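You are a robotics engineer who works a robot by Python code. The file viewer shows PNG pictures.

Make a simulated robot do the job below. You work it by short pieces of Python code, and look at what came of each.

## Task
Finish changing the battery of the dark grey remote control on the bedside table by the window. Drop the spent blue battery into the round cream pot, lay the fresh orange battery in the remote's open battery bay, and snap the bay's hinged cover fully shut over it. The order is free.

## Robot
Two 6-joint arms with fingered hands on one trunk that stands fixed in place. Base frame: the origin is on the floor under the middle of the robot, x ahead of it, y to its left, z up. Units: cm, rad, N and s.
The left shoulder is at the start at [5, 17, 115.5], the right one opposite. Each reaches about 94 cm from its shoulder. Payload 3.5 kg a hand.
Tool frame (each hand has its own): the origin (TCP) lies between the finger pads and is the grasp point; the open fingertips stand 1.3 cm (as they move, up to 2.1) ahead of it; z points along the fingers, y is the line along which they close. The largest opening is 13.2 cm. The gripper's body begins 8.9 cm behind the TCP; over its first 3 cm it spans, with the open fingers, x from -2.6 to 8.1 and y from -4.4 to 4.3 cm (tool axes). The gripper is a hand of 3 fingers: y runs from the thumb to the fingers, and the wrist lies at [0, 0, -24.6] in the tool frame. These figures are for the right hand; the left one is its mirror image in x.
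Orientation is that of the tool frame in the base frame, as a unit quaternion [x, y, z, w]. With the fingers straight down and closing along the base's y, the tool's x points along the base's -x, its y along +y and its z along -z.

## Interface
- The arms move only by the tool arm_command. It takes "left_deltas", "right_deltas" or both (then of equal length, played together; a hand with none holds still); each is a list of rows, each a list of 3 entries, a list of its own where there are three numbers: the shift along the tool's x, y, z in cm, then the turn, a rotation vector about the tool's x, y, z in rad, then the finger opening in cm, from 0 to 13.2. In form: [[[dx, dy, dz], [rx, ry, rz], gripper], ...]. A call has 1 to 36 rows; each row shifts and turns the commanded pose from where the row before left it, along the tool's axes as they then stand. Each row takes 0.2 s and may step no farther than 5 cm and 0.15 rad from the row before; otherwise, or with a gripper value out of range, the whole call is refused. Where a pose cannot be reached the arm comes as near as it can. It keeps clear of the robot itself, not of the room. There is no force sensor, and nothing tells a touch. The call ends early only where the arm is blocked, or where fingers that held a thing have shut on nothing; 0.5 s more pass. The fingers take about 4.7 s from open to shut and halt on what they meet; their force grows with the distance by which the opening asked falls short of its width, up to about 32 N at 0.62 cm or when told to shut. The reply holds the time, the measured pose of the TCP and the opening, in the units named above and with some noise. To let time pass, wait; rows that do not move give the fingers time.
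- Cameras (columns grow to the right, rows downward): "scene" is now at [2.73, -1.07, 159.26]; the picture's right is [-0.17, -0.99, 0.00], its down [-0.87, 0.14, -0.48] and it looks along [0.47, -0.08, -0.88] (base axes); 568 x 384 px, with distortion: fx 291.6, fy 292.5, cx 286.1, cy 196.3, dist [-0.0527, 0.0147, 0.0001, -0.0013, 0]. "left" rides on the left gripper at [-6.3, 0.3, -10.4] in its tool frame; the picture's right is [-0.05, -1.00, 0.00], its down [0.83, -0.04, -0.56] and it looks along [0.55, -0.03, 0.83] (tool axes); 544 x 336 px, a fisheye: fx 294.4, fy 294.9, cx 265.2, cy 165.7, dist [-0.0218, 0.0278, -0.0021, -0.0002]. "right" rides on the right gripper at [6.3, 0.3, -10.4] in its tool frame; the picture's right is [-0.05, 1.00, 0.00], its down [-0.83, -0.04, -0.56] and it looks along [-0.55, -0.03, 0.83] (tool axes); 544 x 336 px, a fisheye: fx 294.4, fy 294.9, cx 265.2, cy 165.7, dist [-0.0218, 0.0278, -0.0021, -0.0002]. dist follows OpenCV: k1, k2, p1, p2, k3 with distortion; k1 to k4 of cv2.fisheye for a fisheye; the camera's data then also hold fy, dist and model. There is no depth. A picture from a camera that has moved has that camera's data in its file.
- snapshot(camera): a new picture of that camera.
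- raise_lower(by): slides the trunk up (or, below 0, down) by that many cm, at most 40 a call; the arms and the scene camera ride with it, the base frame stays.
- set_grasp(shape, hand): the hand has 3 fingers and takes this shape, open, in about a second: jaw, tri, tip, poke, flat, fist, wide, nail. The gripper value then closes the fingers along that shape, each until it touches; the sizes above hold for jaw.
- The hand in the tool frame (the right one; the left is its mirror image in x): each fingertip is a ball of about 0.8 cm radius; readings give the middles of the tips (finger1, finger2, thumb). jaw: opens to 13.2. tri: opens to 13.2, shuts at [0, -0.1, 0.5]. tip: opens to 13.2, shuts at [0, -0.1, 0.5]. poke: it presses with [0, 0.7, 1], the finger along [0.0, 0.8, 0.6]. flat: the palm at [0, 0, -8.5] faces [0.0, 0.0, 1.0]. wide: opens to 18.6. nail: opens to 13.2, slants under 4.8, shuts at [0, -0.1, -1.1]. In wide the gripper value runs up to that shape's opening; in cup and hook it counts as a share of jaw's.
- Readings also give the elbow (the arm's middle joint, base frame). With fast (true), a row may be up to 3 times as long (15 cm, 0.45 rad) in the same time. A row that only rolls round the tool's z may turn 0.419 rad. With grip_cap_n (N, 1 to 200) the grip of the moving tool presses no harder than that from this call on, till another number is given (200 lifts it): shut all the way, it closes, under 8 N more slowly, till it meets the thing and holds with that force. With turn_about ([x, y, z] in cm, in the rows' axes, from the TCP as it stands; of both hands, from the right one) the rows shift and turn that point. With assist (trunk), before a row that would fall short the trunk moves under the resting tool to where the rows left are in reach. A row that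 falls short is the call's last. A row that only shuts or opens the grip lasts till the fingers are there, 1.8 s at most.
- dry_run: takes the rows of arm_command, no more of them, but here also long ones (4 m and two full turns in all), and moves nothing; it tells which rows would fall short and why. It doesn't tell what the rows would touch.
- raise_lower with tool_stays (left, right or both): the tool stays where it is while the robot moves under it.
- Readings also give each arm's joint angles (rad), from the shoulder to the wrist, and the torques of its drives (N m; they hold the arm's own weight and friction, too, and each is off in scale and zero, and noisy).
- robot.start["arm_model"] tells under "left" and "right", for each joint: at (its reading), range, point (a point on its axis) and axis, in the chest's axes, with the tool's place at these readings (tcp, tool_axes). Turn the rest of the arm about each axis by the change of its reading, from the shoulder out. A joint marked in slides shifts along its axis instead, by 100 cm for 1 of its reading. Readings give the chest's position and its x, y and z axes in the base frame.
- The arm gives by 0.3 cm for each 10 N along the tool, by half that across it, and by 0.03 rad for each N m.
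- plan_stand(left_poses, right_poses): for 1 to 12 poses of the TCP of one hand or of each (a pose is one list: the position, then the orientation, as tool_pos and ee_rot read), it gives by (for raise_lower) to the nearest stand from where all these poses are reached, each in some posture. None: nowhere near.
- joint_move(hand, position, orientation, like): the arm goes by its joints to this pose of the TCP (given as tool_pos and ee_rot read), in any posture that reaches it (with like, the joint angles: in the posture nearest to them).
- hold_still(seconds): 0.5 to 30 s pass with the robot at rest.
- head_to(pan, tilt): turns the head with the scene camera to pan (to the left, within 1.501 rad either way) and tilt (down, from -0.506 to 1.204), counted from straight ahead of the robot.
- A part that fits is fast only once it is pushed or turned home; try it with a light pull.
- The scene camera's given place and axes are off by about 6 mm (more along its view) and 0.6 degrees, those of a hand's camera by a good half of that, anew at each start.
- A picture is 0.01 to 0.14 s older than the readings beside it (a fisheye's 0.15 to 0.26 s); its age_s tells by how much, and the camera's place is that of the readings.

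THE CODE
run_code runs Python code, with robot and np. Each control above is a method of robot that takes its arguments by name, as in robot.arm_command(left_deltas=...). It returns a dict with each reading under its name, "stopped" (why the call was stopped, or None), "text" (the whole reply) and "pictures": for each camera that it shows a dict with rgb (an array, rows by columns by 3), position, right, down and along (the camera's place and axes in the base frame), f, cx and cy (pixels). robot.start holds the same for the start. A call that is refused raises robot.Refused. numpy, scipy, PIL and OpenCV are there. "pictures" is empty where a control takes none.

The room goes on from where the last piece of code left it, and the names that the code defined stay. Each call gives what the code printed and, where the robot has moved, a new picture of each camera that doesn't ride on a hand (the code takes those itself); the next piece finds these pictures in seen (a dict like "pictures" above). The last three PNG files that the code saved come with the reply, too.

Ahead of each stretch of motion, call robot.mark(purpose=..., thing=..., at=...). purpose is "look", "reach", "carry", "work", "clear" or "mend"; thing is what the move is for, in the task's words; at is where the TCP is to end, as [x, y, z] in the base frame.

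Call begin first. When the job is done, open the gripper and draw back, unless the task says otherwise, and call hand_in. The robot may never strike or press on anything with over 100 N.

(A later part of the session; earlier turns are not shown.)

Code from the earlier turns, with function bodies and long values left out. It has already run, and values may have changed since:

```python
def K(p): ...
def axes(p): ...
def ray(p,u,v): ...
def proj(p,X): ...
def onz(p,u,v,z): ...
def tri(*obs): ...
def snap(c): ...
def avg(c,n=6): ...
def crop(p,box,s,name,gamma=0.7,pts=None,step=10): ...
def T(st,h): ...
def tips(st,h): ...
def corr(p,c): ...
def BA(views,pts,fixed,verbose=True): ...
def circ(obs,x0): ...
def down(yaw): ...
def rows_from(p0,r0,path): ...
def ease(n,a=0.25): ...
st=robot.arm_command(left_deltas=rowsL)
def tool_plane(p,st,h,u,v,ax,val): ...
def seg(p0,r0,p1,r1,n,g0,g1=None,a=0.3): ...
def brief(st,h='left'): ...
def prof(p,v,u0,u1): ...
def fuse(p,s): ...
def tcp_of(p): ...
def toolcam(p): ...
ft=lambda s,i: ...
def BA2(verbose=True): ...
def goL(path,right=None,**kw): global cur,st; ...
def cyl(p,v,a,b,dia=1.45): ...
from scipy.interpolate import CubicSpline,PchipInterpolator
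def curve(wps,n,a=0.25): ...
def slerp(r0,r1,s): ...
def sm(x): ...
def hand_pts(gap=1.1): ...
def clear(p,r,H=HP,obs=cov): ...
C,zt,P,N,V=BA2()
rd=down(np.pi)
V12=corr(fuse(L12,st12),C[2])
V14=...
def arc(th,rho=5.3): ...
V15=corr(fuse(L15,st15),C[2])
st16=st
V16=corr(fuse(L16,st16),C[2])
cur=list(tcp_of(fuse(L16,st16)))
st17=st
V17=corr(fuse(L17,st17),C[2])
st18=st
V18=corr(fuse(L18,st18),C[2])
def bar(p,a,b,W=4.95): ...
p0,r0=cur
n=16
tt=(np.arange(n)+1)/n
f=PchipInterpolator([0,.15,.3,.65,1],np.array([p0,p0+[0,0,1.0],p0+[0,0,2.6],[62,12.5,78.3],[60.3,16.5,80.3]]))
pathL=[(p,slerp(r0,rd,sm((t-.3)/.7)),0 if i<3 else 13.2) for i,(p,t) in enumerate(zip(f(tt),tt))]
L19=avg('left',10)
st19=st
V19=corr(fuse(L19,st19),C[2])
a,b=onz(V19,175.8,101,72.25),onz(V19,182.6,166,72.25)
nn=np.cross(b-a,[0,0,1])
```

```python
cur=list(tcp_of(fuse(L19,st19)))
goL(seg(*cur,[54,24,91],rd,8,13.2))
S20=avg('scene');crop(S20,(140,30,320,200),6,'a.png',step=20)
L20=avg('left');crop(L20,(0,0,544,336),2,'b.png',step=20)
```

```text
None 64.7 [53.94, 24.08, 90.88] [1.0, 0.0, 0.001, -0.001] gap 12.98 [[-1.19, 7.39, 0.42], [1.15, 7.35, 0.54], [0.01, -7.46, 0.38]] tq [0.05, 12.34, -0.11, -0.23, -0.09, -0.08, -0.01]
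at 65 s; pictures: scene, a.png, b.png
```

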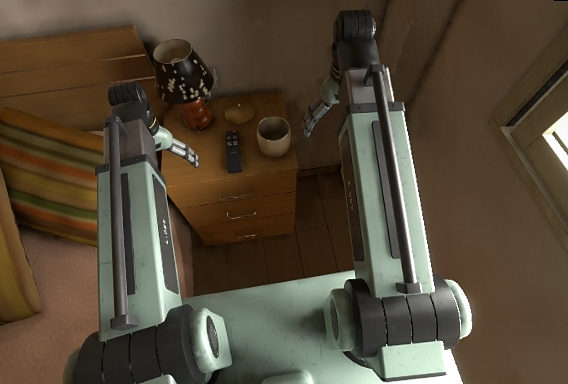

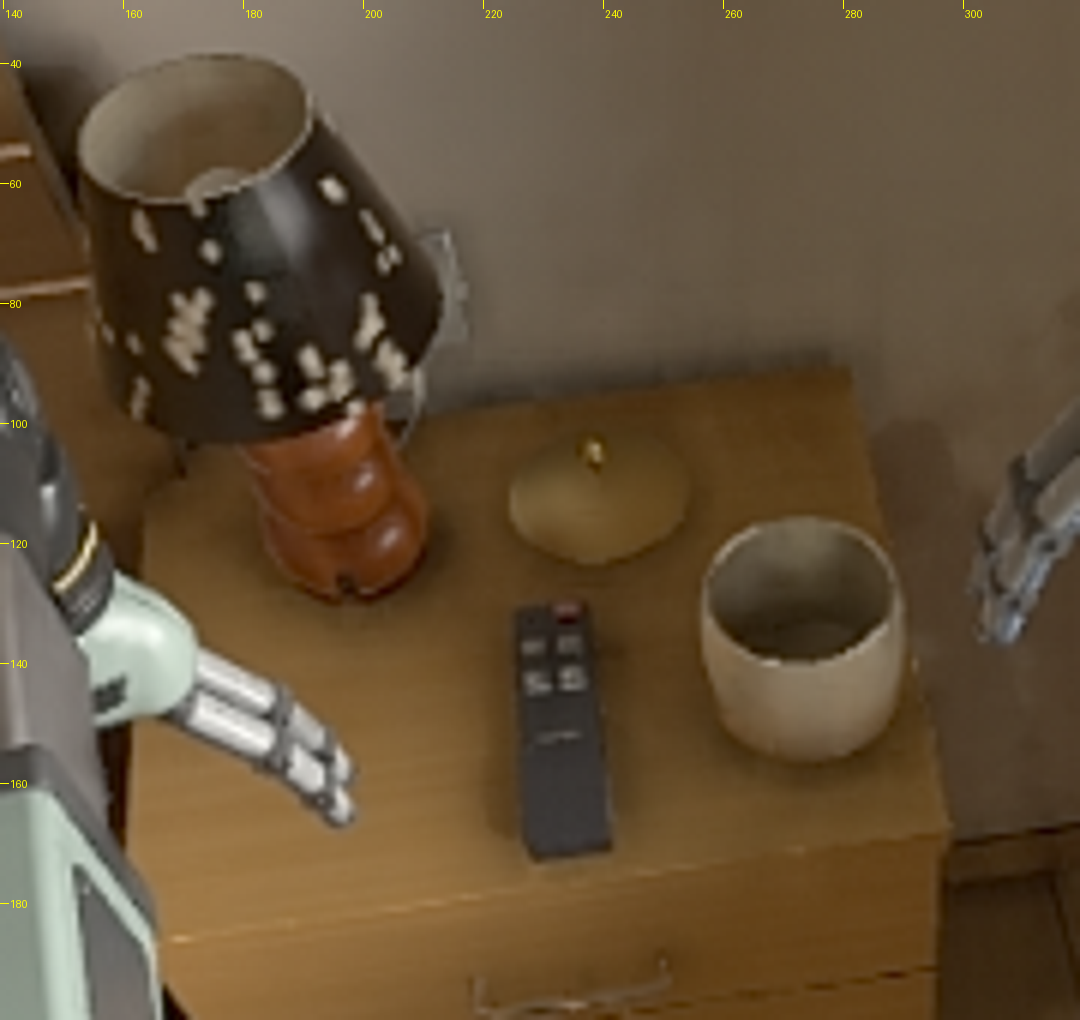

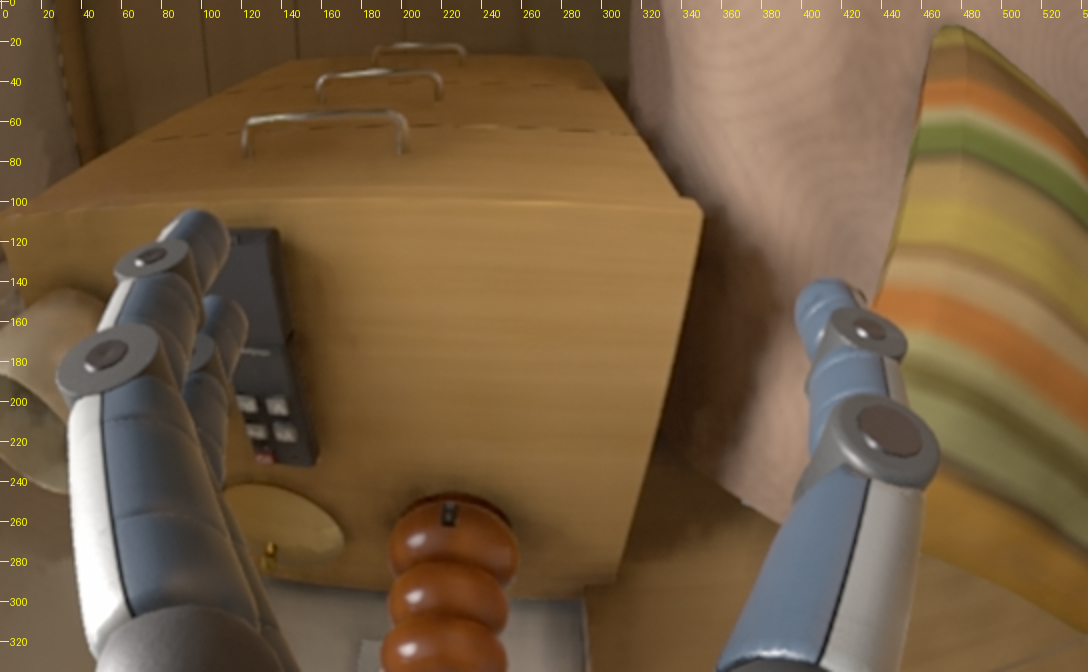

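Request:
hand_in()

```text
Handed in.
```

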